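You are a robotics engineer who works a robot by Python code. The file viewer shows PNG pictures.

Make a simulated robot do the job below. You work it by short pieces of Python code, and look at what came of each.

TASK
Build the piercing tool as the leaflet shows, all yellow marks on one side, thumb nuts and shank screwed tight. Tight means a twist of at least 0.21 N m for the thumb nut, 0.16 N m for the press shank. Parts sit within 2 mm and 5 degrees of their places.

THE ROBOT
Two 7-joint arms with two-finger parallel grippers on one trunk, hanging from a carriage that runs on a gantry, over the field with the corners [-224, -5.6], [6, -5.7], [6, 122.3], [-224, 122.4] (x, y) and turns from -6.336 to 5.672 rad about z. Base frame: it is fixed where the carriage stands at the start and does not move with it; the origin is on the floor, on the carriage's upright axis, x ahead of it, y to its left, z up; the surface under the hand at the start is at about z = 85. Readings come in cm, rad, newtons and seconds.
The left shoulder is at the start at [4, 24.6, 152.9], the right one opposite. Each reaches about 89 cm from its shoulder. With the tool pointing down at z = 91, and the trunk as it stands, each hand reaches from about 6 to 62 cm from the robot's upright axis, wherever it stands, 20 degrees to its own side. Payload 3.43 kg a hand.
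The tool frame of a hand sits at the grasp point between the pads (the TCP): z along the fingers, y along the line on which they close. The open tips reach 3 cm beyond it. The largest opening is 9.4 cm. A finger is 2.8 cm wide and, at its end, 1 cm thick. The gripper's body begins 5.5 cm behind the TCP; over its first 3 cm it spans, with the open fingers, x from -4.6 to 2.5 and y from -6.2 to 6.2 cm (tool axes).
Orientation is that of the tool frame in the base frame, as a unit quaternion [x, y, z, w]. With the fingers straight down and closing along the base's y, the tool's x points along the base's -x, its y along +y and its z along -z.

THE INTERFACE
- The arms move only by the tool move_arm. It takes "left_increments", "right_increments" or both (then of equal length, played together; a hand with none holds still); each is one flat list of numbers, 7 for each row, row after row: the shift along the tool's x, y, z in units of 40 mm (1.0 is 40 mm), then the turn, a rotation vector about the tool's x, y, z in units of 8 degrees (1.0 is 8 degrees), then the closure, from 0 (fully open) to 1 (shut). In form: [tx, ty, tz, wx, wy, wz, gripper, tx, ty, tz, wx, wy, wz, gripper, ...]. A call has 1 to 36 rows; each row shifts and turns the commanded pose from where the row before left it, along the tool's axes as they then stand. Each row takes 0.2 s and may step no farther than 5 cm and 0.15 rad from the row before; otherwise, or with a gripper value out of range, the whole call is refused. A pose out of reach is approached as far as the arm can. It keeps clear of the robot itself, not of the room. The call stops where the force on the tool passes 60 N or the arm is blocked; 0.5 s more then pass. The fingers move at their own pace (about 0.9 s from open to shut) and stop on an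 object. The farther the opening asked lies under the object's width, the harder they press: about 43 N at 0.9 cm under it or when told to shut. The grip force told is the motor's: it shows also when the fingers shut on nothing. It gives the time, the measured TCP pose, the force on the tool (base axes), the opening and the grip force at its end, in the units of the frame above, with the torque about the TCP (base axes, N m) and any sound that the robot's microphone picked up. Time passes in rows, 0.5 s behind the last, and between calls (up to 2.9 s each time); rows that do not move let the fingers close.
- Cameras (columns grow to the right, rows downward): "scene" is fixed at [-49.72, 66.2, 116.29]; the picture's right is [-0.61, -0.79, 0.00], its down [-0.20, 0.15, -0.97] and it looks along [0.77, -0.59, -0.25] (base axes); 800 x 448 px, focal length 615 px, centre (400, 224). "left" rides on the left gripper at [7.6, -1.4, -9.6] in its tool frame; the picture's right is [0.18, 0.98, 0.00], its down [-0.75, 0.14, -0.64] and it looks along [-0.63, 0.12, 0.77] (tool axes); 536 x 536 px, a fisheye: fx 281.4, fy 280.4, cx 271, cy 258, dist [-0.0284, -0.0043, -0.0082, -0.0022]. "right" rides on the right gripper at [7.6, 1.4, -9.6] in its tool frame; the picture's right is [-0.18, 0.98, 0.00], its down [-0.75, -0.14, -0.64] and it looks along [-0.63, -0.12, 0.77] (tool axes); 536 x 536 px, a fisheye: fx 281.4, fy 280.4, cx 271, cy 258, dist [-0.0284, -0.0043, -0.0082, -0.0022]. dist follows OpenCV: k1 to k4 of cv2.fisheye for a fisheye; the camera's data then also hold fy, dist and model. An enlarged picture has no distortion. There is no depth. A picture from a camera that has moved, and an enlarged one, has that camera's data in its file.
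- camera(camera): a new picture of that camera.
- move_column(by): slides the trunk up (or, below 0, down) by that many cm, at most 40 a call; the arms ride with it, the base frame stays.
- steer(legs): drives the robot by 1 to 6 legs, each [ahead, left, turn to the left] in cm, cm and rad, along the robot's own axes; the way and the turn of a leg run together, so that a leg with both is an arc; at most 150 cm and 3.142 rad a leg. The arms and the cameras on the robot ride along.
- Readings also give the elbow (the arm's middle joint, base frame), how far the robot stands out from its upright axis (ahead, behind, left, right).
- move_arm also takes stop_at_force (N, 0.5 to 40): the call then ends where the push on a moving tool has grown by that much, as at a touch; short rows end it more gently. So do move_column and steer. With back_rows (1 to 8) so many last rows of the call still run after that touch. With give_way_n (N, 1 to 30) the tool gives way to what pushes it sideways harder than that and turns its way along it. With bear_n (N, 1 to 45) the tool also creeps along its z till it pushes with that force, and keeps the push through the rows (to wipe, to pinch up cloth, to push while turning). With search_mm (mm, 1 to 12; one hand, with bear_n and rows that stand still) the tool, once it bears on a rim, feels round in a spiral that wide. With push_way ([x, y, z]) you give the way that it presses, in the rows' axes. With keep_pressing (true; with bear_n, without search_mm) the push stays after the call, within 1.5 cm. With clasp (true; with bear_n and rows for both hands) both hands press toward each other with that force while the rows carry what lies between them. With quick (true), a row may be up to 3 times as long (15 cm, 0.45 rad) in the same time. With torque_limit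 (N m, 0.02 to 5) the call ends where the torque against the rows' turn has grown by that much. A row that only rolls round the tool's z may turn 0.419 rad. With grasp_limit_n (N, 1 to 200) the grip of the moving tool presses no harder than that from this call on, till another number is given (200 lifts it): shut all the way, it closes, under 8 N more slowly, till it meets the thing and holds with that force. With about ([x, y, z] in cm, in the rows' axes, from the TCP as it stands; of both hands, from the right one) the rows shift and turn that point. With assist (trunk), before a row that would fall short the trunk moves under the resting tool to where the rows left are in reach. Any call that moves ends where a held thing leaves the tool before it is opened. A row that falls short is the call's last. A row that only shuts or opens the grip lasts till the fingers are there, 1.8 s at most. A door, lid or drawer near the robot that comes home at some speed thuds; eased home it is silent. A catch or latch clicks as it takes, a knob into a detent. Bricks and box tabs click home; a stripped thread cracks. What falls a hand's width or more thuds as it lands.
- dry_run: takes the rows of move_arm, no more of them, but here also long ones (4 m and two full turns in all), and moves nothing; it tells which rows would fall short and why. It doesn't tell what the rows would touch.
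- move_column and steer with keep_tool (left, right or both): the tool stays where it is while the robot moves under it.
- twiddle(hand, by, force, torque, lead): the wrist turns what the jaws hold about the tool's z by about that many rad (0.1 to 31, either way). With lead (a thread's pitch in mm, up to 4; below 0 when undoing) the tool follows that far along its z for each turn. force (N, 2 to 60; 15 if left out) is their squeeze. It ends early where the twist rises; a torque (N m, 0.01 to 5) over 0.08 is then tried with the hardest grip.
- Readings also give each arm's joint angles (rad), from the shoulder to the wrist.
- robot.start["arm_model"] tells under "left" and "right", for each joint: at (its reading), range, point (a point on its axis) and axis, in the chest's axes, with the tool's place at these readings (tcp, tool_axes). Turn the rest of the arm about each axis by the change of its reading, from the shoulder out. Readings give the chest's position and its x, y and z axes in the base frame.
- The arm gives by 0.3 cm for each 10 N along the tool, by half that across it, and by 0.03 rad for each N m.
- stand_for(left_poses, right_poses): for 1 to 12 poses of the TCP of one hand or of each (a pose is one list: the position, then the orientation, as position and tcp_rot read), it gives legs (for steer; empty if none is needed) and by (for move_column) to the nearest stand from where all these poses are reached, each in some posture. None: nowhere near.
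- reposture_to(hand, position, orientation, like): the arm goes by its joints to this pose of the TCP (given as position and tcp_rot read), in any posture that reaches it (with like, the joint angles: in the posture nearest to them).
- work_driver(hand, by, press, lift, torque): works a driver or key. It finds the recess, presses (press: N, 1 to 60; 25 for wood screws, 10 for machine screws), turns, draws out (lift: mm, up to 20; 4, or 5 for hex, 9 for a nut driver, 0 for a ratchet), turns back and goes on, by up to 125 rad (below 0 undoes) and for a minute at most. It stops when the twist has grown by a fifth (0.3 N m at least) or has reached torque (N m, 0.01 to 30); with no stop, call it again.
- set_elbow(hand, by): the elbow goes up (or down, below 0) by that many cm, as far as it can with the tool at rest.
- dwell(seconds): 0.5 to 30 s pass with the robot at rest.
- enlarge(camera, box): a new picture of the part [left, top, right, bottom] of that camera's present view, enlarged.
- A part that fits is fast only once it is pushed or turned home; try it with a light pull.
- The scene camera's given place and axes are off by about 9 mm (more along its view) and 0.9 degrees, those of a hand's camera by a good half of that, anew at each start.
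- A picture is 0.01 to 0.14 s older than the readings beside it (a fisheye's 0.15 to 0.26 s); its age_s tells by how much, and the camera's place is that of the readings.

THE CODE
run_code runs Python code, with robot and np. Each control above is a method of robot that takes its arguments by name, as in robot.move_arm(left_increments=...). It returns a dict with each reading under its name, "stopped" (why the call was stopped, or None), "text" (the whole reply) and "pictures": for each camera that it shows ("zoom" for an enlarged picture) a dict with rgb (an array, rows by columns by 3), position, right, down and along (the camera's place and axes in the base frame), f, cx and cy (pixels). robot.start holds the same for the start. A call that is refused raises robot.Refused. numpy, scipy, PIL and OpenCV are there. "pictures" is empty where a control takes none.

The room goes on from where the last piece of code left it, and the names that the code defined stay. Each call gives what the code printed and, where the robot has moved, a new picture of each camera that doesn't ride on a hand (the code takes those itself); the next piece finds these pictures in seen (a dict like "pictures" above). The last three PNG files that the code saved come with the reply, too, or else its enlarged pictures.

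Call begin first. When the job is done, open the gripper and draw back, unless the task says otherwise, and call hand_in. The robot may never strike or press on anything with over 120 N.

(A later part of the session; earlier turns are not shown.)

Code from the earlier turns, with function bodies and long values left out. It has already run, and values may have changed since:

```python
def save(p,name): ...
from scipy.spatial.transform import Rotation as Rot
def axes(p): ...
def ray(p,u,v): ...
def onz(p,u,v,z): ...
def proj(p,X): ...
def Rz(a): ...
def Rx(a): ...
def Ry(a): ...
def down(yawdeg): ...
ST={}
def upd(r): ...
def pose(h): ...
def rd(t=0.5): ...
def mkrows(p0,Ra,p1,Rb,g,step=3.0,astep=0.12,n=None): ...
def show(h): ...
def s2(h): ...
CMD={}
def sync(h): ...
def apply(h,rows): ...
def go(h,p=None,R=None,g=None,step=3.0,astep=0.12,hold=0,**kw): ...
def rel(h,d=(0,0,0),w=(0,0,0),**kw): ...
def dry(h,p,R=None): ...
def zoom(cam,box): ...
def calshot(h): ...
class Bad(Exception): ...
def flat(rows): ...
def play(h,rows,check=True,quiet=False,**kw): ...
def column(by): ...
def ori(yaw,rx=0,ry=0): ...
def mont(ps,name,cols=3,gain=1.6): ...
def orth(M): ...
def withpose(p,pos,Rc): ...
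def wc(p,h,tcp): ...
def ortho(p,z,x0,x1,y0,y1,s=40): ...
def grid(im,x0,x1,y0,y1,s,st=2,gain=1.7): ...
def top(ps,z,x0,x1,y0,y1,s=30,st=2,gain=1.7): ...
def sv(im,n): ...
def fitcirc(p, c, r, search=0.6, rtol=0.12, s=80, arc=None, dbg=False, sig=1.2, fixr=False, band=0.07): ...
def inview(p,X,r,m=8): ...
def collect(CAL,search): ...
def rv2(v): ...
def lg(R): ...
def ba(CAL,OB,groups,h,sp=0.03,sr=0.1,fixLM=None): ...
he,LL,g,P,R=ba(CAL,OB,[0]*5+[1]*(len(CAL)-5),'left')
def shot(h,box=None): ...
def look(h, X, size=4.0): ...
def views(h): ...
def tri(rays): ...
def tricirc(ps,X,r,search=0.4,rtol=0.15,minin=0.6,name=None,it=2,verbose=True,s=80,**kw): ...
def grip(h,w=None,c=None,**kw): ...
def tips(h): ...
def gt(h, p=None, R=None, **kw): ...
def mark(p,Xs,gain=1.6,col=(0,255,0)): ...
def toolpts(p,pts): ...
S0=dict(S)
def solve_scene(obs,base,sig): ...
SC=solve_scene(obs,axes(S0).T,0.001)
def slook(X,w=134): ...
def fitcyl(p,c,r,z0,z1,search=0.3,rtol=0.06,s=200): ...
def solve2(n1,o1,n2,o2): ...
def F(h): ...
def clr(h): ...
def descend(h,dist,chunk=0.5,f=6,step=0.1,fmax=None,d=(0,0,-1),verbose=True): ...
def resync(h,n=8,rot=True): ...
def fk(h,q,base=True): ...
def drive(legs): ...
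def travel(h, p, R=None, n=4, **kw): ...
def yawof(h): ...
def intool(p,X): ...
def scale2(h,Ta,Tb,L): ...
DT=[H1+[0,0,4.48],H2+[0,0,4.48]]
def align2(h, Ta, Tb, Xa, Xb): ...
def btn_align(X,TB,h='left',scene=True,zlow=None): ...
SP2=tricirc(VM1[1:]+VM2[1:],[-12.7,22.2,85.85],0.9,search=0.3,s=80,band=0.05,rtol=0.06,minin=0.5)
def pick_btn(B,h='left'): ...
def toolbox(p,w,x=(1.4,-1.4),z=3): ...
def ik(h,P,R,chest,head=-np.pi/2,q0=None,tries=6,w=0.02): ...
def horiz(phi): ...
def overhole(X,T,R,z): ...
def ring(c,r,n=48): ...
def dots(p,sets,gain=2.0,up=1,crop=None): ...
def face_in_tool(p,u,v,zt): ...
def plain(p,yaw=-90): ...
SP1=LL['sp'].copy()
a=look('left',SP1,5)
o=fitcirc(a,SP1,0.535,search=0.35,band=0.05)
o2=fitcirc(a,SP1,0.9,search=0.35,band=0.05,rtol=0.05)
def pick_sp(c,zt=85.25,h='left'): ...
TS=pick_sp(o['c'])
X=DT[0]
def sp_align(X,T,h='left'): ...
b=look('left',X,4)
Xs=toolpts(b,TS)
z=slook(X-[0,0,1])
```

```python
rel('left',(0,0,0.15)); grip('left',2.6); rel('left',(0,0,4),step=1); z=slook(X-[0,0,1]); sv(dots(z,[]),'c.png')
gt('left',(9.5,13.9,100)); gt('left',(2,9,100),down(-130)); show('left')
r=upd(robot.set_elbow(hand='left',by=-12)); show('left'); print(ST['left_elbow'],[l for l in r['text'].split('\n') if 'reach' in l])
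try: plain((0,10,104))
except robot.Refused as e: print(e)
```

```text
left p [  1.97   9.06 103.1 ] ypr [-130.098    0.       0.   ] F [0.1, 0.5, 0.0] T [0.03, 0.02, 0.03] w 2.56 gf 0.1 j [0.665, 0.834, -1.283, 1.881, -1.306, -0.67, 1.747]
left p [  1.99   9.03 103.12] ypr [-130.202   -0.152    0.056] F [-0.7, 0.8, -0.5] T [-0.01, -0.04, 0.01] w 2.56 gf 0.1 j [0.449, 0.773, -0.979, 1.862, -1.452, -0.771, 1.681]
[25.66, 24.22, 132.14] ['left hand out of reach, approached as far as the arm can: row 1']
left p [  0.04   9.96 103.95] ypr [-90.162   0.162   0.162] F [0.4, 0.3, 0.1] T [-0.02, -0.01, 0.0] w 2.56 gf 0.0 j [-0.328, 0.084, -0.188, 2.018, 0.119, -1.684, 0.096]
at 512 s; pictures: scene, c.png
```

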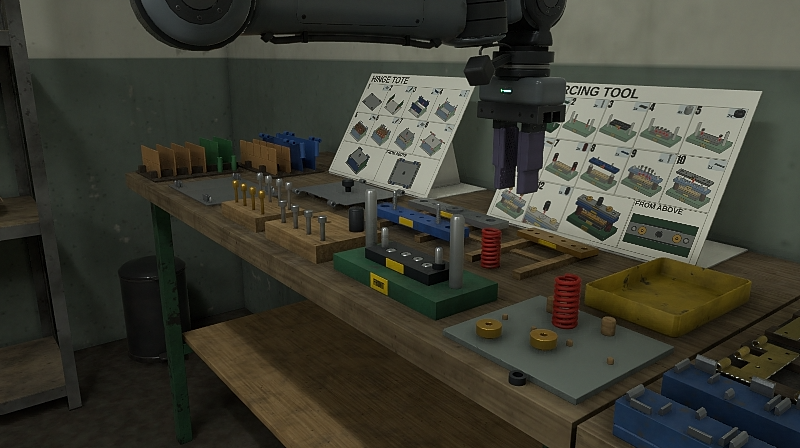

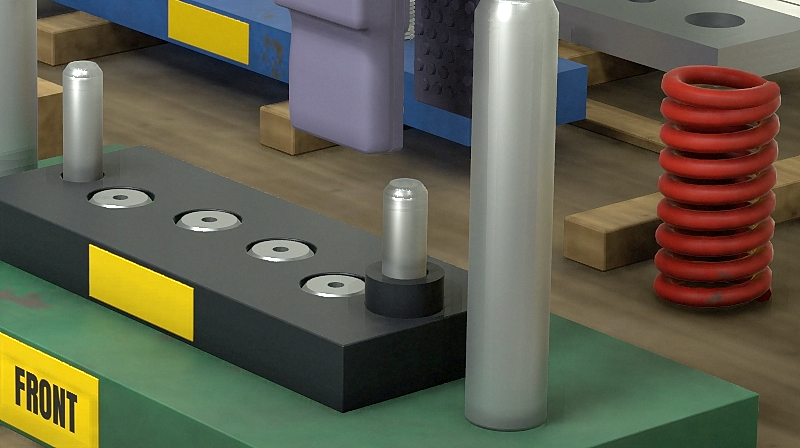

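```python
travel('left',(-12.7,19,96),down(-90),n=4); travel('left',(-12.7,22.9,90),n=3); resync('left',7); gt('left',(-12.7,22.9,87.5),down(-90)); rd(); show('left')
SP2[2]=85.87
a=look('left',SP2,6); o=fitcirc(a,SP2,0.535,search=0.35,band=0.05); print(o)
sv(np.hstack([top([a],85.62,-16,-10,19,25,s=89.4,st=1)[:536,:536],dots(a,[ring(o['c'],0.535)])]),'a.png')
```

```text
resync [-0.067 -0.026  0.015] [-0.174 -0.012  0.15 ] 7
left p [-12.7   22.91  90.51] ypr [-89.838  -0.162  -0.   ] F [-0.2, 0.0, -0.9] T [-0.04, -0.01, -0.01] w 2.56 gf 0.0 j [-0.344, 0.255, -0.771, 1.698, 0.225, -1.269, 0.6]
{'c': array([-12.516,  22.253,  85.87 ]), 'r': np.float64(0.533669507722961), 'inl': np.float64(0.9305555555555556), 'score': np.float64(0.7317793504022765)}
at 518 s; pictures: scene, a.png
```

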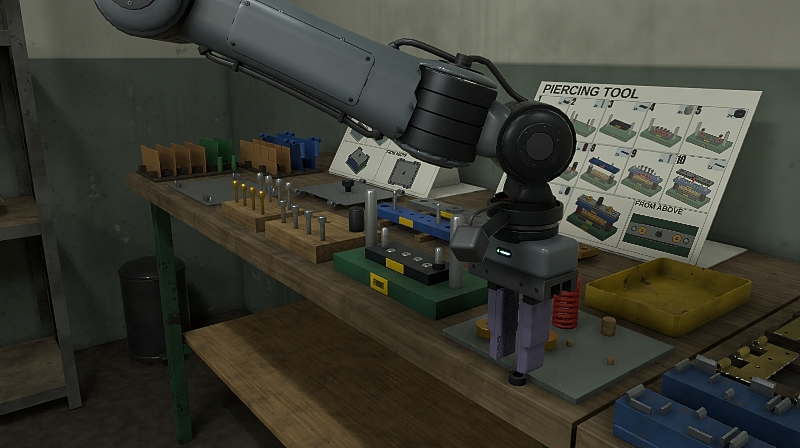

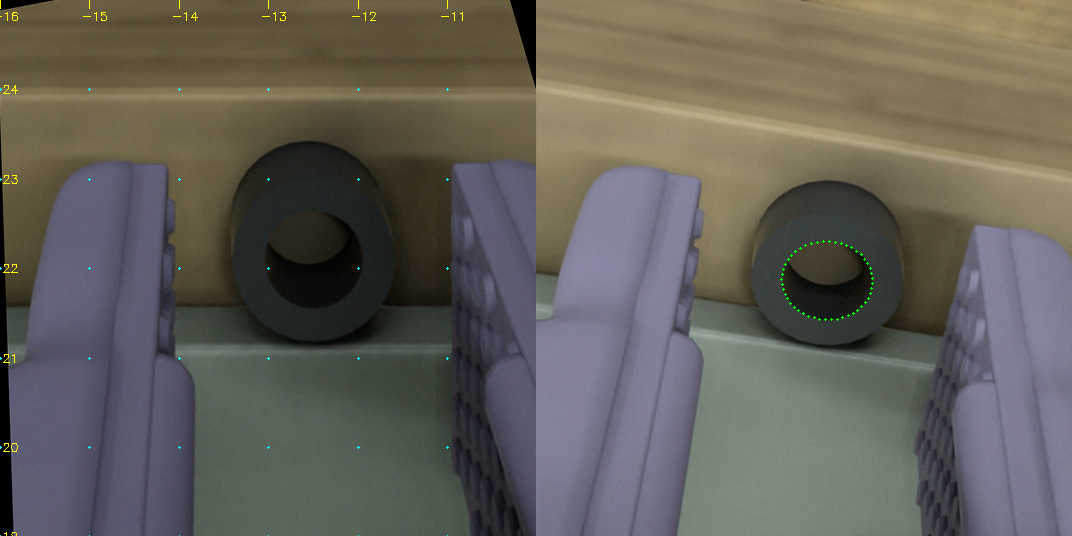

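```python
c=o['c']; h='left'
gt(h,(c[0],22.85,86.8)); r=descend(h,1.55,chunk=2,step=0.15,f=3.5)
grip(h,0,grasp_limit_n=20); rd(); show(h)
a=look(h,c,4); o=fitcirc(a,c,0.535,search=0.25,band=0.05); TS=intool(a,o['c']); print(o,TS)
rel(h,(0,0,2.5),step=0.6); rd(); b=look(h,tips(h),5); mont([dots(a,[ring(o['c'],0.535)]),dots(b,[ring(toolpts(b,TS),0.535)])],'a.png',cols=2,gain=1)
gt('left',(-12,19,96)); gt('left',(-3,10,100)); gt('left',(14,8,100),down(-45)); X=DT[1]
p=overhole(X,TS,down(0),103); go('left',p,down(0)); travel('left',(p[0],p[1],95.5),n=3); resync('left',5); go('left',overhole(X,TS,down(0),98.3),down(0)); show('left')
e,es,n=sp_align(X,TS)
```

```text
tips [-12.516  22.85   85.25 ] meas [-12.48   22.852  85.29 ] F [ 0.5 -0.4 -0.7] T [-0.04, 0.0, 0.01] 
left p [-12.48  22.86  88.29] ypr [-89.838  -0.162  -0.   ] F [0.9, 0.4, -0.1] T [0.01, 0.02, 0.0] w 1.67 gf 20.9 j [-0.339, 0.227, -0.745, 1.616, 0.201, -1.208, 0.597]
{'c': array([-12.508,  22.281,  85.87 ]), 'r': np.float64(0.5340453895588078), 'inl': np.float64(0.9444444444444444), 'score': np.float64(0.7137866629594285)} [-0.569  0.008  2.38 ]
resync [ 0.022 -0.029 -0.106] [ 0.208  0.146 -0.053] 5
left p [21.06 13.84 98.34] ypr [-0.23   0.114 -0.459] F [-1.0, 0.1, -0.2] T [0.01, 0.02, -0.03] w 1.67 gf 20.5 j [-0.227, -0.161, 0.496, 1.813, 0.574, -1.524, 0.489]
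hand: dowel-spacer [ 0.099 -0.049] 0.5416666666666666 0.3529545269559112 0.6666666666666666
scene 0.04753881966176792 hand gives 0.018412402495460993 1.0099837728999075 1.6949117647603915
at 535 s; pictures: scene, a.png, b.png
```

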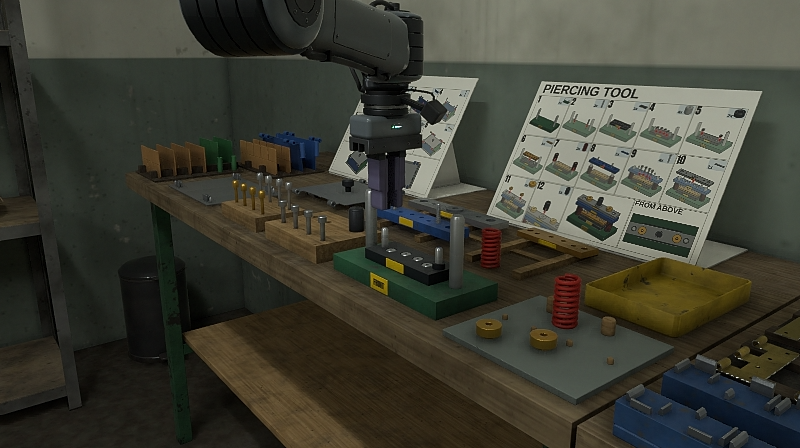

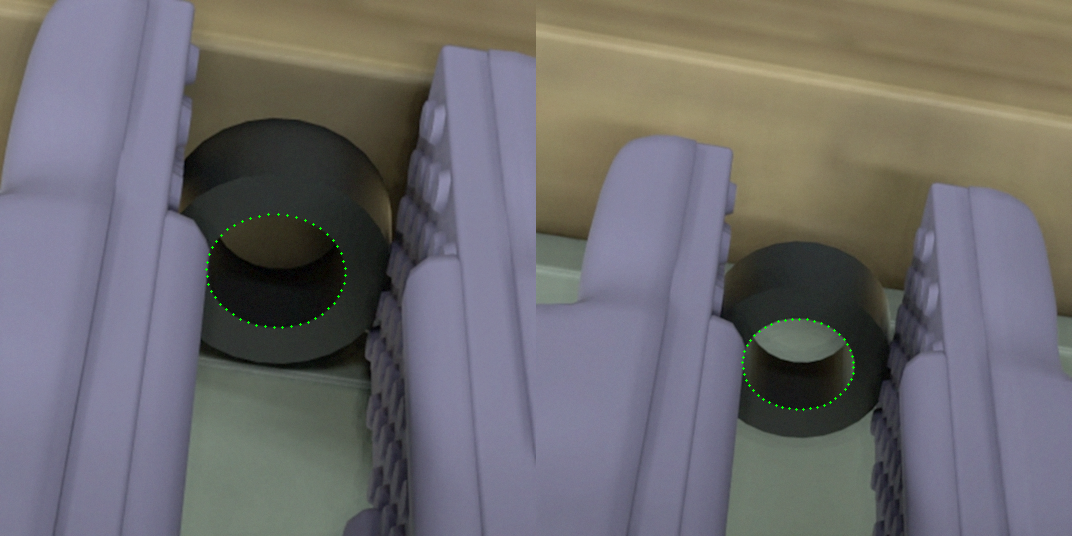

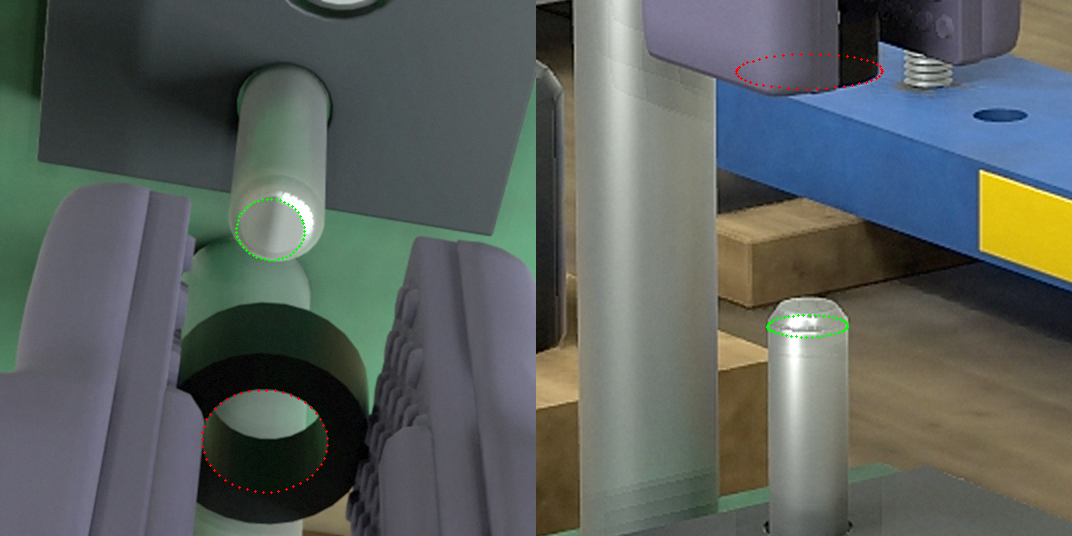

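```python
rel('left',(0.06,0.0,-1.8),step=0.7); descend('left',1.1,chunk=1.1,step=0.2,f=3.5); rd()
b=look('left',X,4); Xs=toolpts(b,TS); z=slook(X)
mont([dots(b,[ring([Xs[0],Xs[1],92.03],0.3),ring(Xs,0.535)]),dots(z,[],up=2,crop=(X,268))],'b.png',cols=2,gain=1)
r=descend('left',3.15,chunk=0.55,step=0.1,f=4)
if tips('left')[2]<89.6:
    rel('left',(0,0,0.05)); grip('left',2.6); rel('left',(0,0,4),step=1)
z=slook(np.array([16,13.85,90]),140); sv(dots(z,[]),'c.png')
```

```text
tips [21.056 13.856 92.4  ] meas [21.014 13.906 92.41 ] F [-0.1  0.3 -0.8] T [0.02, -0.05, 0.02] 
  tips [21.056 13.856 91.85 ] meas [20.904 13.912 91.96 ] F [-0.7  0.1 -0.1] T [0.02, 0.0, 0.0] 
  tips [21.056 13.856 91.3  ] meas [20.964 13.832 91.39 ] F [-0.1 -0.2 -0.9] T [0.02, 0.02, 0.02] 
  tips [21.056 13.856 90.75 ] meas [20.964 14.012 90.83 ] F [ 0.  -1.1 -1.3] T [-0.01, 0.01, -0.01] 
  tips [21.056 13.856 90.2  ] meas [20.954 13.882 90.25 ] F [-0.2 -0.7 -0.8] T [-0.01, 0.03, 0.04] 
  tips [21.056 13.856 89.65 ] meas [21.044 13.916 89.71 ] F [ 0.4 -0.2 -0.4] T [-0.01, -0.02, -0.05] 
  tips [21.056 13.856 89.25 ] meas [20.974 13.862 89.31 ] F [-0.3  0.1 -1.3] T [0.0, -0.02, 0.0]
at 552 s; pictures: scene, b.png, c.png
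```

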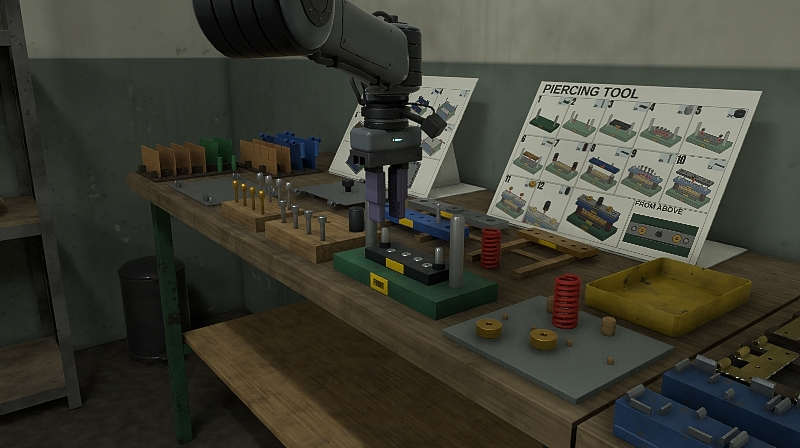

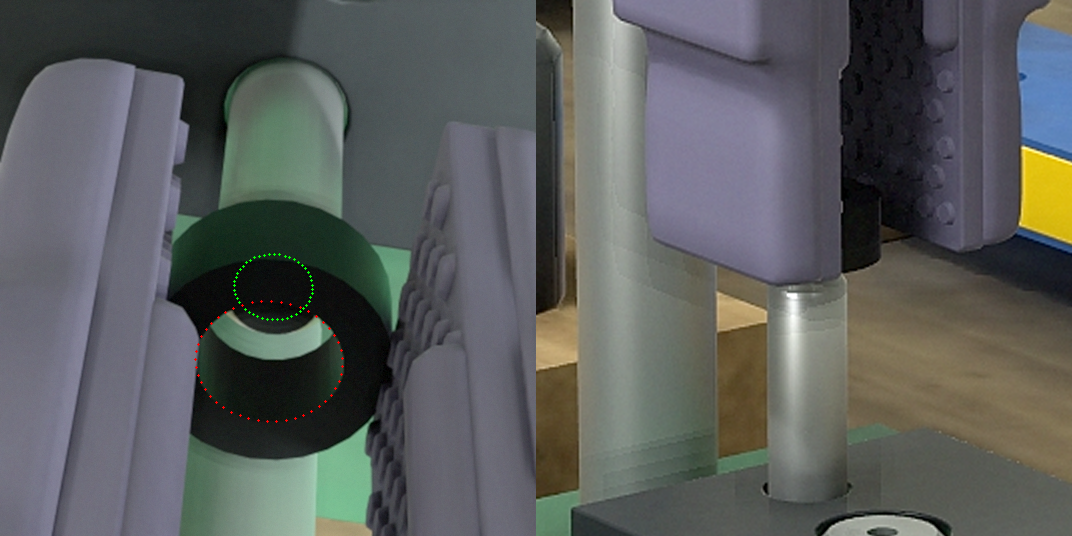

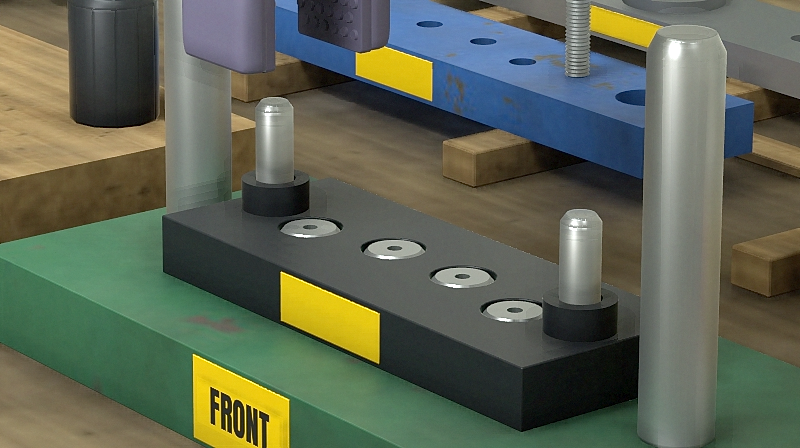

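```python
Sc=withpose(S0,*SC); print(onz(Sc,486,214,85),onz(Sc,694,268,85))
gt('left',(21,13.85,100)); gt('left',(12,4,101),down(-20)); 
r=drive([[5,10,0]]); column(-3); show('left'); show('right')
grip('left',5.6)
travel('left',(12.4,-10,97),down(-5.6),n=4); travel('left',(12.4,-14.8,92),n=3); resync('left',7); gt('left',(12.4,-14.8,89.5),down(-5.6)); rd(); show('left')
S5=LL['s5'].copy(); dv=LL['s4']-LL['s1']; dv/=np.linalg.norm(dv); S0_=S5-12.2*dv
a=look('left',S0_,4); b=look('left',S5,4); f=shot('left')
o0=fitcirc(a,S0_,0.525,search=0.4); o5=fitcirc(b,S5,0.525,search=0.4); print(o0,o5,np.linalg.norm(o5['c']-o0['c']))
mont([a,b,f],'c.png')
```

```text
[ 37.586 -23.718  85.   ] [ -5.987 -25.193  85.   ]
None [-10.29, 36.9, -1.589] [-10.11, 36.66, 154.99]
left p [ 21.91  -1.06 101.05] ypr [-19.923  -0.265  -0.186] F [-0.2, 0.5, -0.3] T [-0.02, -0.03, -0.01] w 2.58 gf 0.0 j [-0.148, 0.058, 0.075, 1.852, 0.456, -1.719, 0.721]
right p [-34.1   -9.11 121.  ] ypr [-90.087 -44.716   0.211] F [0.8, -0.1, 0.2] T [0.0, 0.0, 0.02] w 9.41 gf 0.0 j [1.529, 1.061, -1.948, 2.304, -0.778, -0.976, 2.45]
resync [-0.016 -0.061  0.031] [-0.037 -0.196 -0.183] 7
left p [ 12.45 -14.83  92.49] ypr [-5.387  0.343 -0.016] F [-1.4, 0.3, -1.9] T [0.03, 0.01, 0.0] w 5.56 gf 0.1 j [0.298, -0.093, 0.005, 1.105, 0.469, -1.384, 1.047]
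{'c': array([  6.289, -14.198,  87.24 ]), 'r': np.float64(0.4791020568344833), 'inl': np.float64(0.75), 'score': np.float64(0.8448372303583322)} {'c': array([ 18.609, -15.378,  87.217]), 'r': np.float64(0.5432961395800946), 'inl': np.float64(0.9166666666666666), 'score': np.float64(0.6254993233470135)} 12.376767406412233
at 565 s; pictures: scene, c.png
```

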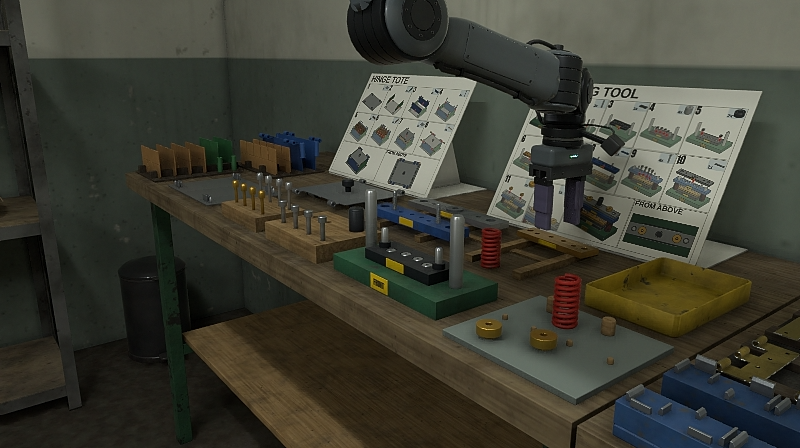

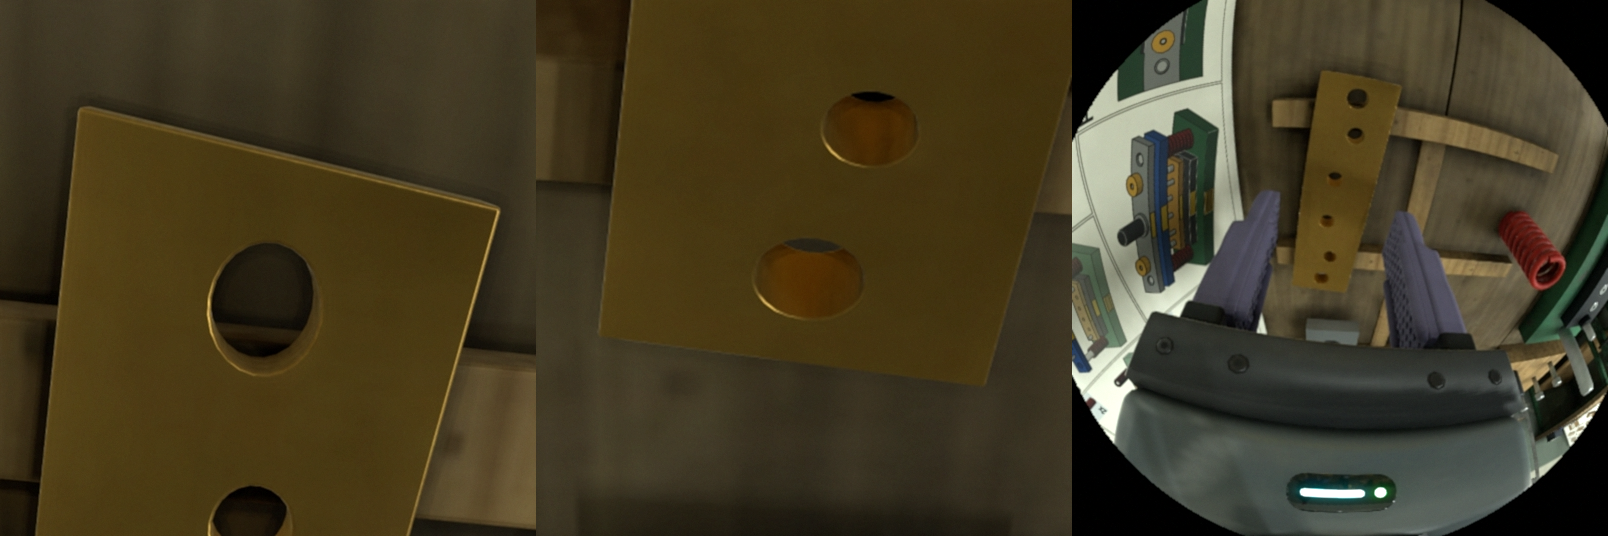

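```python
o0=fitcirc(a,S0_,0.54,search=0.4,rtol=0.02,band=0.035); print(o0,np.linalg.norm(o5['c']-o0['c']))
c=(o0['c']+o5['c'])/2; d=o5['c']-o0['c']; yaw=np.degrees(np.arctan2(d[1],d[0])); print(c,yaw)
gt('left',(c[0]-0.04,c[1],88),down(yaw)); r=descend('left',1.9,chunk=2,step=0.25,f=5)
grip('left',0,grasp_limit_n=200); rd(); show('left')
def holes_in_hand(h,Xa,Xb,r,L,name='a.png',rtol=0.03):
    a=look(h,Xa,4); b=look(h,Xb,4)
    g0=fitcirc(a,Xa,r,search=0.35,rtol=rtol,band=0.035); g5=fitcirc(b,Xb,r,search=0.35,rtol=rtol,band=0.035)
    Ta,Tb=intool(a,g0['c']),intool(b,g5['c']); print(Ta,Tb,np.linalg.norm(Tb-Ta),g0['inl'],g5['inl'],g0['r'],g5['r'])
    mont([dots(a,[ring(g0['c'],g0['r'])]),dots(b,[ring(g5['c'],g5['r'])])],name,cols=2,gain=1)
    return scale2(h,Ta,Tb,L)
T0,T5=holes_in_hand('left',o0['c'],o5['c'],0.54,12.2)
rel('left',(0,0,1),step=0.3); rel('left',(0,0,3),step=1); rd(); show('left')
T0,T5=holes_in_hand('left',*toolpts(dict(tcp=CMD['left']),[T0,T5]),0.535,12.2); print(T0,T5)
```

```text
{'c': array([  6.356, -14.165,  87.24 ]), 'r': np.float64(0.536577053590014), 'inl': np.float64(0.7638888888888888), 'score': np.float64(0.7997717396404056)} 12.313136509157722
[ 12.483 -14.771  87.229] -5.656189315221853
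  tips [ 12.443 -14.771  86.1  ] meas [ 12.412 -14.899  86.05 ] F [-0.5  0.1  0.3] T [-0.03, -0.04, -0.01] 
left p [ 12.44 -14.85  89.03] ypr [-5.501  0.349  0.098] F [1.7, 0.4, 1.2] T [0.1, 0.28, -0.11] w 3.95 gf 42.3 j [0.34, -0.113, 0.072, 0.951, 0.419, -1.264, 1.058]
[6.09  0.014 1.86 ] [-6.284  0.029  1.883] 12.373422953725479 0.7638888888888888 1.0 0.5389560451398185 0.5441995773082139
left p [ 12.49 -14.78  93.11] ypr [-5.501  0.349  0.098] F [-0.7, 0.0, -5.3] T [0.04, 0.02, 0.01] w 3.95 gf 42.9 j [0.297, -0.091, -0.005, 1.124, 0.489, -1.405, 1.037]
[ 6.097 -0.005  1.706] [-6.091  0.015  1.729] 12.188323781785659 0.875 0.9722222222222222 0.5571626819004131 0.5356981794243877
[ 6.095 -0.004  1.716] [-6.105  0.016  1.739]
at 571 s; pictures: scene, a.png
```

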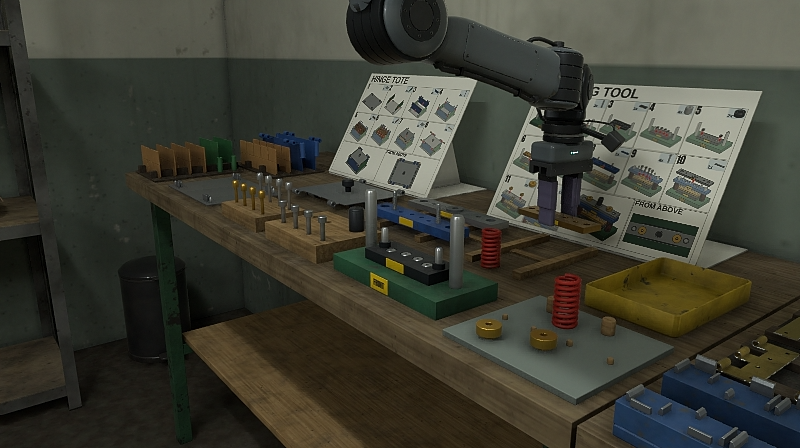

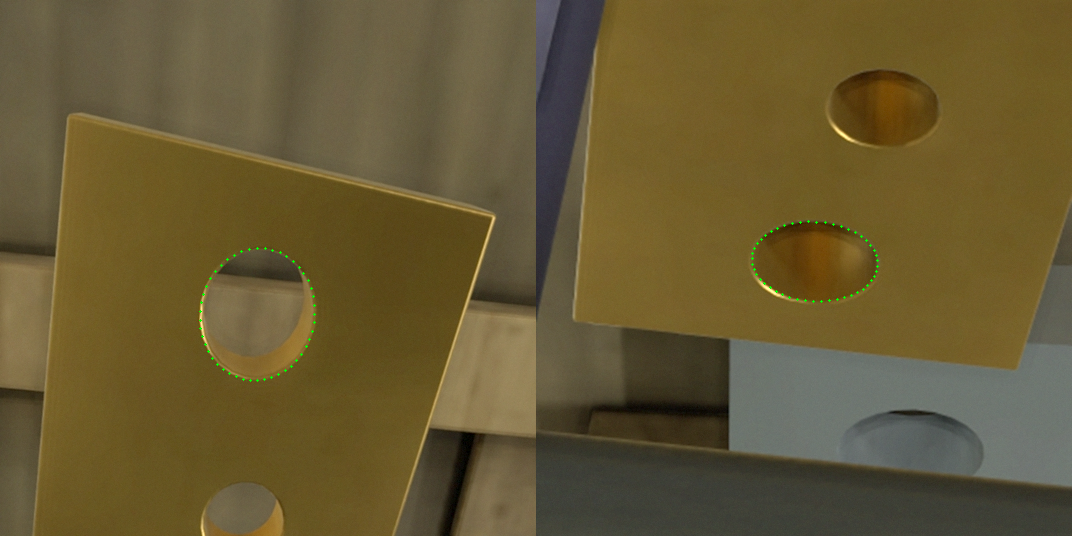

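```python
gt('left',(12.5,-14,94.0),step=1.5); travel('left',(15.5,-4,94),down(0),n=3,step=1.5); travel('left',(15.5,10.7,94),n=4,step=1.5); resync('left',7,rot=False); gt('left',(15.5,10.7,92.6),step=1); rd(); show('left')
a=look('left',DT[0],3.5); b=look('left',DT[1],3.5)
g0=fitcirc(a,DT[0],0.3,search=0.4,dbg=True,s=120,band=0.03,rtol=0.06); g5=fitcirc(b,DT[1],0.3,search=0.4,dbg=True,s=120,band=0.03,rtol=0.06)
for g_ in(g0,g5): print(g_['c'],g_['r'],g_['inl'])
mont([dots(a,[ring(g0['c'],0.3),ring(g0['c']-[0,0,0.3],0.5)],1.3),dots(b,[ring(g5['c'],0.3),ring(g5['c']-[0,0,0.3],0.5)],1.3)],'a.png',cols=2,gain=1)
for zz in ((90.3,91.5),):
    for p_,X in ((a,DT[0]),(b,DT[1])):
        oc=fitcyl(p_,X,0.5,91.2,91.7); print(oc['n'],oc['off'],oc['dia'])
```

```text
resync [-0.086 -0.099 -0.02 ] [0. 0. 0.] 7
left p [15.5  10.65 95.65] ypr [0.115 0.114 0.229] F [-0.5, -0.4, -4.8] T [-0.03, -0.05, -0.01] w 3.95 gf 43.1 j [-0.468, -0.021, -0.087, 1.963, 0.693, -1.484, 0.96]
[ 9.582 13.876 92.035] 0.2972609340668035 0.9027777777777778
[21.393 14.23  92.035] 0.3047396117452273 0.4027777777777778
[-0.937  0.349] -0.19332552848209367 0.9834589584454387
[-0.287  0.958] -0.00030524500180362235 1.0593532754150696
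at 581 s; pictures: scene, a.png
```

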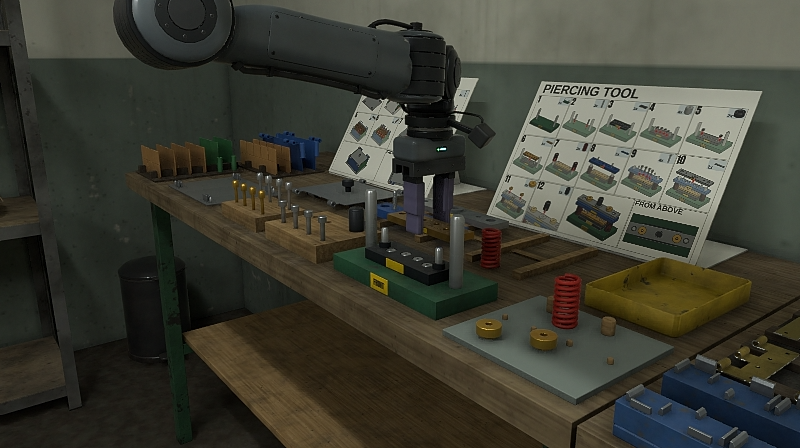

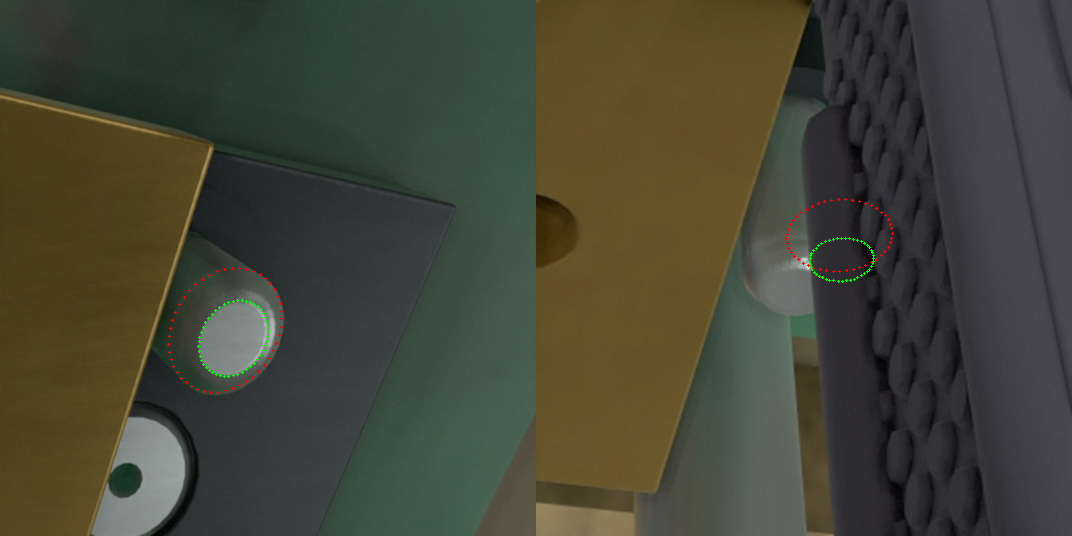

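```python
X5=onz(b,258,293,92.035); print(X5,np.linalg.norm(X5-g0['c']))
im0=dots(b,[ring(X5,0.3),ring(X5-[0,0,0.3],0.5)],1.3)
Xa=g0['c']; Xb=Xa+(X5-Xa)/np.linalg.norm(X5-Xa)*12.2
p,R=align2('left',T0,T5,Xa,Xb)
go('left',p,R,step=1); rel('left',(0,0,-0.55),step=0.2,stop_at_force=4); rd(); show('left')
X0,X5=toolpts(dict(tcp=CMD['left']),[T0,T5]); a=look('left',X0-[0,0,1],3.0)
z=slook(np.array([15.5,13.85,92]),150)
mont([im0,dots(a,[ring(X0,0.535),ring(X0-[0,0,1],0.535),ring([X0[0],X0[1],92.03],0.3)],1.5)],'a.png',cols=2,gain=1); sv(dots(z,[]),'c.png')
```

```text
[21.938 13.904 92.035] 12.356368364182037
turn 0.03654498887976315 shift [0.177 3.184]
left p [15.7  13.74 95.07] ypr [0.115 0.114 0.229] F [0.0, -0.1, -4.4] T [-0.01, 0.0, 0.0] w 3.95 gf 43.3 j [-0.557, -0.087, -0.037, 2.007, 0.668, -1.424, 0.906]
at 584 s; pictures: scene, a.png, c.png
```

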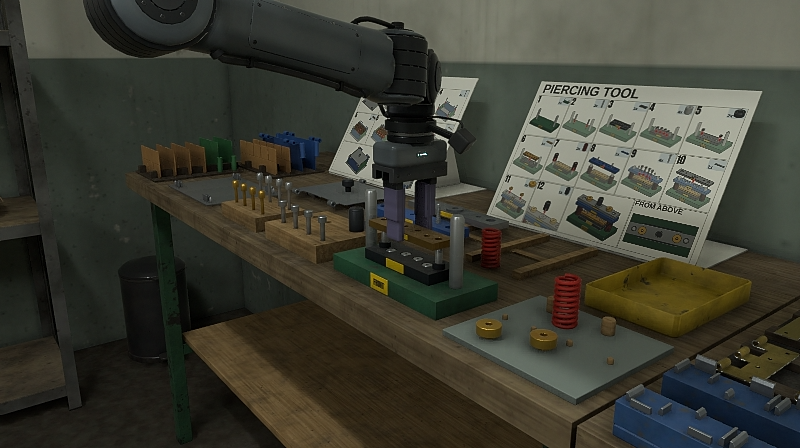

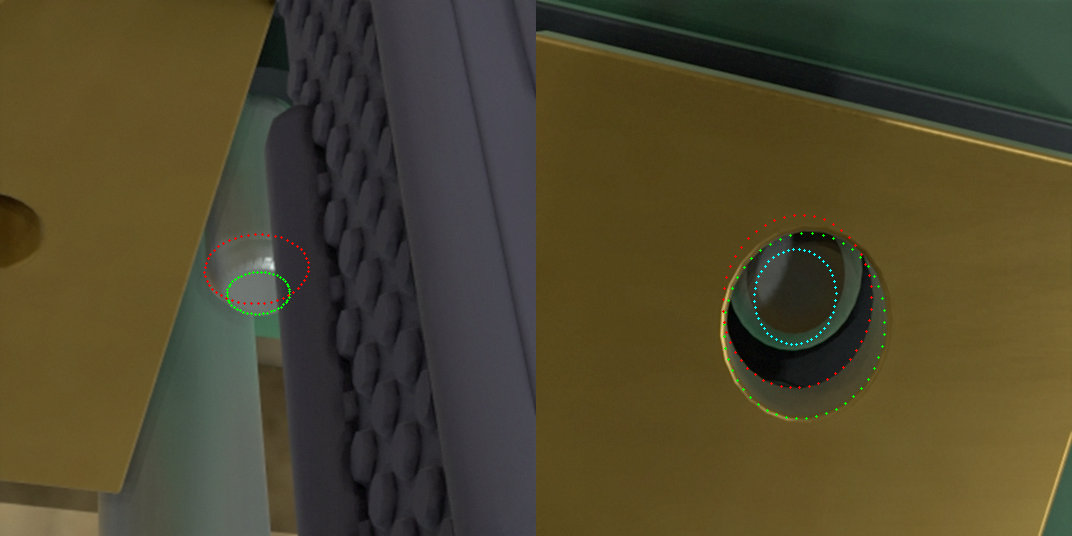

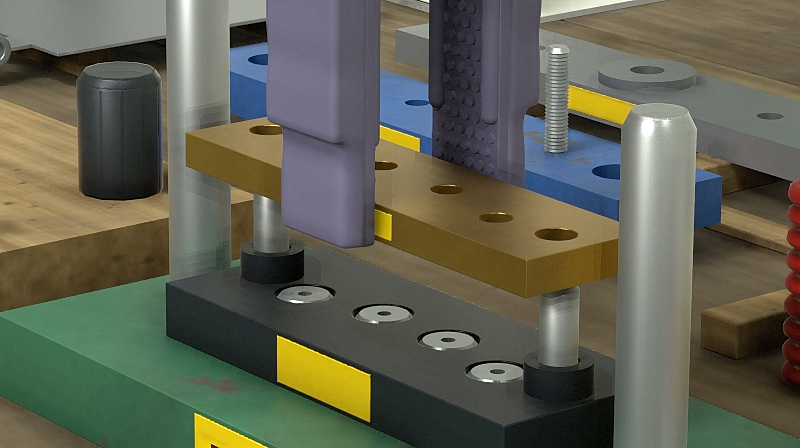

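```python
rel('left',(-0.08,0,0))
r=descend('left',2.7,chunk=0.55,f=6)
if tips('left')[2]<89.95:
    grip('left',5.6); rel('left',(0,0,4),step=1)
z=slook(np.array([15.5,13.85,90]),150); sv(dots(z,[]),'c.png')
```

```text
tips [15.597 13.884 91.5  ] meas [15.464 13.882 91.51 ] F [ 0.6 -0.3 -4.2] T [0.01, 0.0, 0.01] 
  tips [15.597 13.884 90.95 ] meas [15.534 13.952 91.03 ] F [-0.1 -0.6 -3.6] T [-0.02, 0.0, -0.01] 
  tips [15.597 13.884 90.4  ] meas [15.534 13.912 90.38 ] F [-0.2  1.2 -4.7] T [0.05, -0.03, 0.01] 
  tips [15.597 13.884 89.85 ] meas [15.464 13.912 89.94 ] F [-1.3 -0.3 -4.1] T [0.0, 0.0, 0.0] 
  tips [15.597 13.884 89.71 ] meas [15.446 13.772 89.71 ] F [-0.5 -0.1 -2.7] T [-0.02, 0.03, 0.05] stopped in row 5 (left hand): the force on the tool changed by as much
at 595 s; pictures: scene, c.png
```

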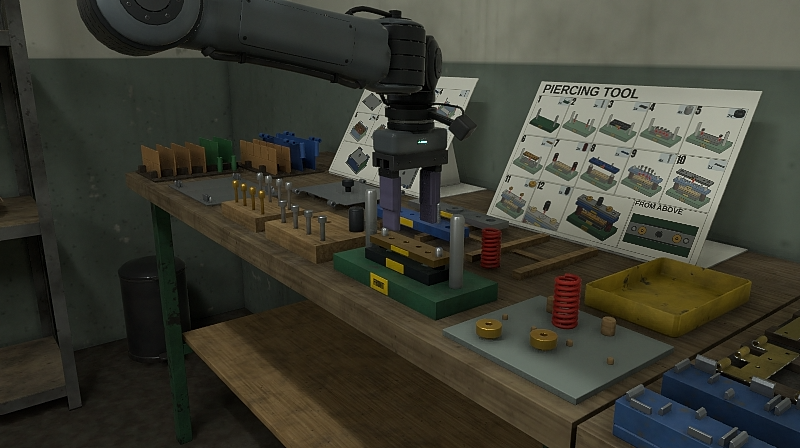

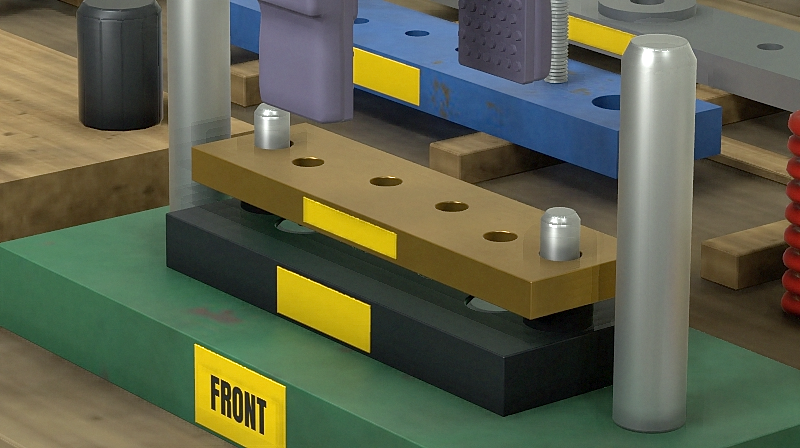

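```python
gt('left',(15.5,13.85,99)); grip('left',4.4)
travel('left',(21.5,-0.3,99),down(0),n=4); rd(); SPR=np.array([14,-1.3,90.5])
w1=look('left',SPR-[0,0,2],6)
travel('left',(14,-1.3,94),n=3); resync('left',7); rd(); w2=look('left',SPR-[0,0,2],8); z=slook(SPR-[0,0,2.5])
mont([top([w1],90.5,11,17,-4.3,1.7,s=89,st=1),dots(w2,[]),dots(z,[ring(SPR,1.5),ring([14,-1.3,85.02],1.5)],crop=(SPR-[0,0,2.7],224))],'a.png',gain=1)
print(w1['position'],w2['position'])
```

```text
resync [-0.02  -0.034  0.074] [ 0.065  0.295 -0.008] 7
[ 13.849  -1.238 111.127] [  6.376  -2.281 106.239]
at 604 s; pictures: scene, a.png
```

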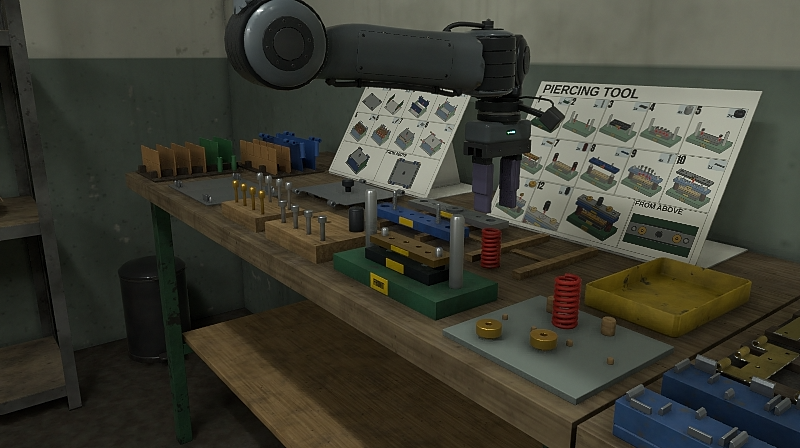

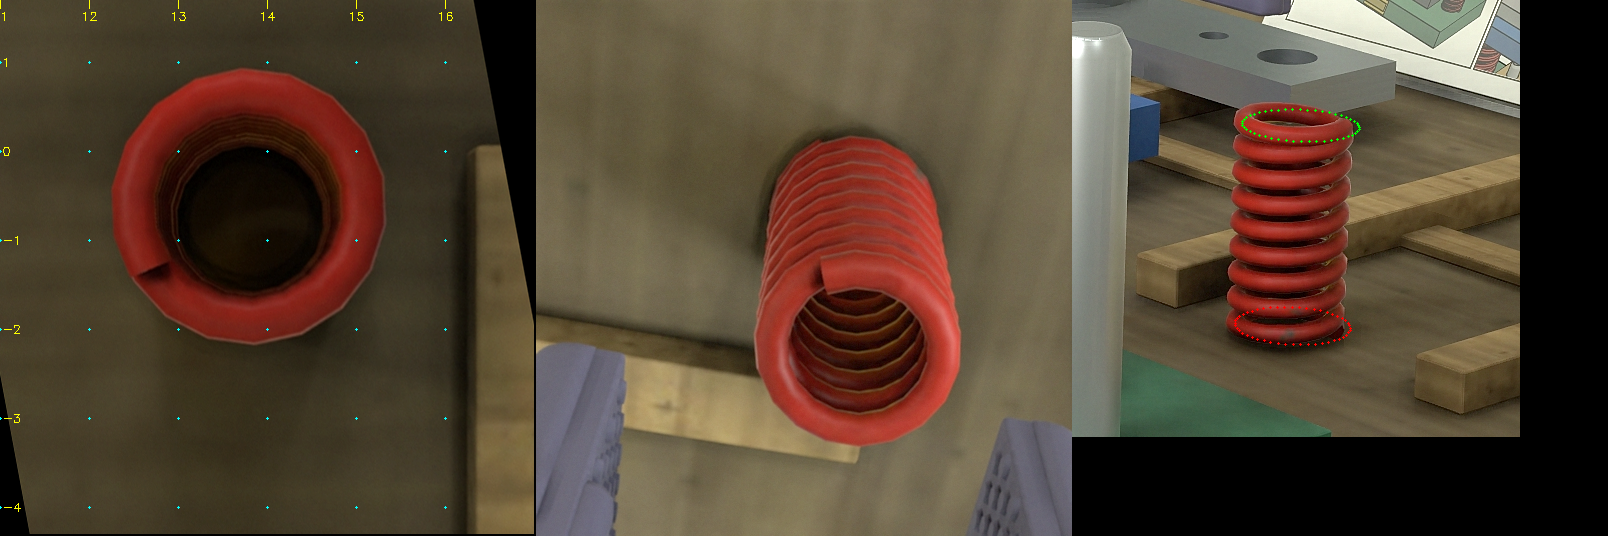

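```python
def red_fit(p,c,ztop):
    o=fitcirc(p,[c[0],c[1],ztop],1.51,search=0.4,rtol=0.03,s=60,band=0.06); i=fitcirc(p,o['c'],1.01,search=0.15,rtol=0.04,s=60,band=0.05); print('outer',o['c'],o['r'],o['inl'],'inner',i['c'],i['r'],i['inl']); return o,i
o,i=red_fit(w1,[13.8,-0.62],90.45); o2,i2=red_fit(w2,[13.8,-0.62],90.45)
c=np.array([13.8,-0.62]); gt('left',(c[0],c[1],92),down(0)); rd(); w=look('left',[*c,90],6); o,i=red_fit(w,c,90.45)
r=descend('left',3.5,chunk=3.5,step=0.3,f=4); grip('left',0,grasp_limit_n=20); rd(); show('left')
rel('left',(0,0,3),step=0.7); rd(); show('left'); t=tips('left')
a=look('left',t,7); z=slook(t-[0,0,1]); sets=[ring(t+[0,0,1.95],1.5),ring(t-[0,0,3.25],1.5)]
mont([dots(a,sets,1.4),dots(z,sets,1.4)],'a.png',cols=2,gain=1)
```

```text
outer [13.791 -0.615 90.45 ] 1.5455824691491669 0.8055555555555556 inner [13.78  -0.599 90.45 ] 1.0343469011616688 0.8472222222222222
outer [13.93  -0.518 90.45 ] 1.5771462201659385 0.625 inner [13.93  -0.509 90.45 ] 1.0016498851599793 0.7638888888888888
outer [14.048 -0.475 90.45 ] 1.5028739571274288 0.6666666666666666 inner [13.951 -0.483 90.45 ] 0.9884388123559383 0.8194444444444444
  tips [13.8  -0.62 88.5 ] meas [13.646 -0.622 88.54 ] F [0.  0.1 0. ] T [-0.01, -0.02, 0.01] 
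left p [13.64 -0.6  91.54] ypr [ 0.    -0.115 -0.229] F [0.6, -0.5, -0.7] T [-0.02, 0.03, 0.0] w 3.01 gf 17.2 j [-0.126, -0.084, -0.044, 1.573, 0.632, -1.419, 0.99]
left p [13.78 -0.61 94.54] ypr [ 0.    -0.115 -0.229] F [-0.8, 1.1, -1.3] T [0.05, -0.01, 0.04] w 3.01 gf 17.3 j [-0.138, -0.016, -0.122, 1.669, 0.688, -1.518, 1.018]
at 612 s; pictures: scene, a.png
```

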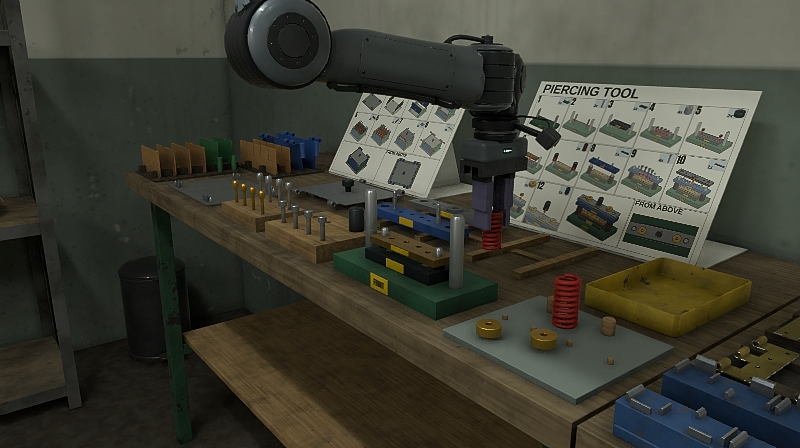

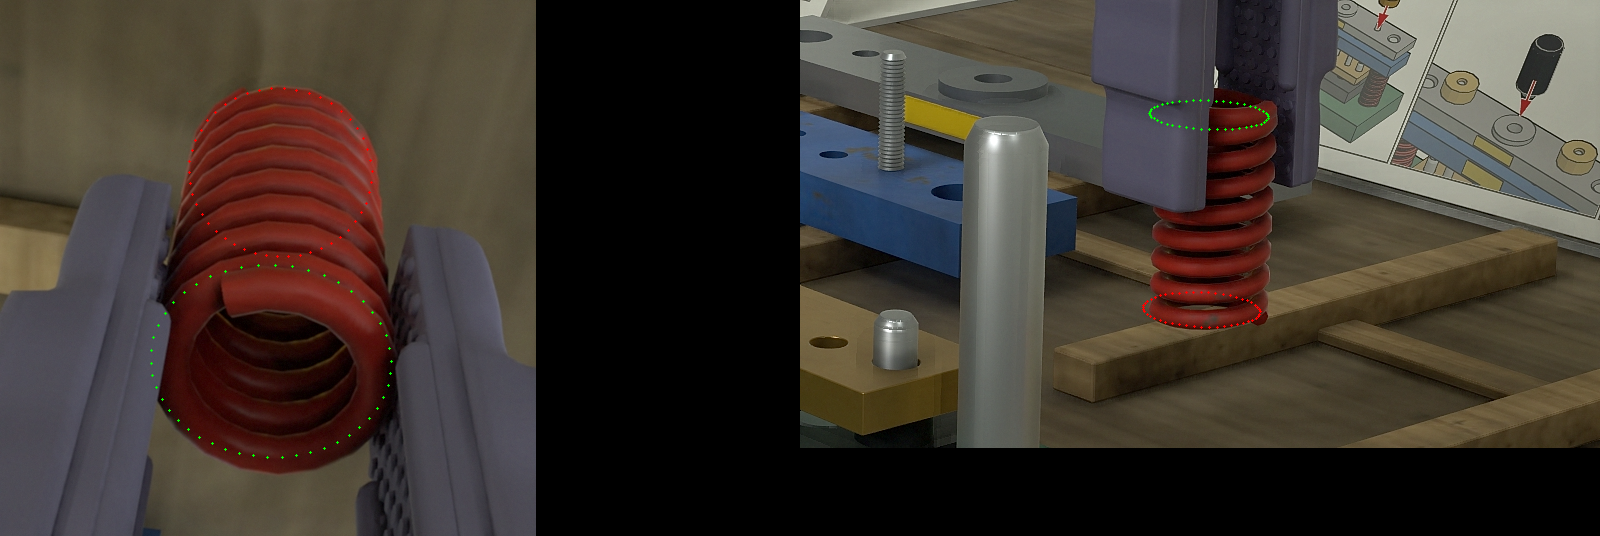

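```python
column(6); r=drive([[-6,0,0]]); show('left')
def spring_align(PT,h='left'):
    rd(); t=tips(h); b=look(h,[PT[0],PT[1],97.5],7); z=slook([PT[0],PT[1],98])
    pa=fitcyl(b,PT,0.88,91.5,93.5,search=0.4); sa=fitcyl(b,t,1.5,t[2]-3.2,t[2]-2.0,search=0.3)
    pz=fitcyl(z,PT,0.88,94.5,96.5,search=0.4); sz=fitcyl(z,t,1.5,t[2]-3.2,t[2]-0.8,search=0.4)
    ea=(pa['pt']-sa['pt'])@pa['n']; ez=(pz['pt']-sz['pt'])@pz['n']; e=solve2(pa['n'],ea,pz['n'],ez); print('hand',ea,pa['dia'],sa['dia'],'scene',ez,pz['dia'],sz['dia'],'->',e)
    mont([dots(b,[ring([*pa['pt'],92.5],0.88),ring([*sa['pt'],t[2]-3.2],1.5)],1.4),dots(z,[ring([*pz['pt'],96.8],0.88),ring([*sz['pt'],t[2]-3.2],1.5)],1.4)],'a.png',cols=2,gain=1)
    return e
PT2=np.array([25.06,13.85,97.25]); PT1=np.array([5.87,13.84,97.25])
travel('left',(16,6,103),down(0),n=3); travel('left',(25.06,13.85,103),n=3); resync('left',6); gt('left',(25.06,13.85,101.4),down(0)); show('left')
e=spring_align(PT2)
```

```text
None [-10.32, 42.75, -1.583] [-10.05, 42.73, 158.08]
left p [ 13.95   5.17 100.52] ypr [ 0.    -0.115 -0.229] F [-0.8, -0.7, -1.0] T [0.05, 0.0, 0.01] w 3.01 gf 17.5 j [-0.136, -0.016, -0.12, 1.667, 0.681, -1.518, 1.021]
resync [-0.082  0.178 -0.045] [-0.172 -0.095  0.   ] 6
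left p [ 25.05  13.74 104.2 ] ypr [0.    0.229 0.115] F [0.2, 0.6, -0.2] T [-0.02, 0.04, 0.03] w 3.01 gf 16.8 j [-0.337, -0.042, 0.201, 1.948, 0.681, -1.623, 0.7]
hand -0.03405655101327275 1.768361893377182 3.084875798924843 scene 0.18266242371683453 1.7999159625438104 3.0245896426038352 -> [0.315 0.004]
at 621 s; pictures: scene, a.png
```

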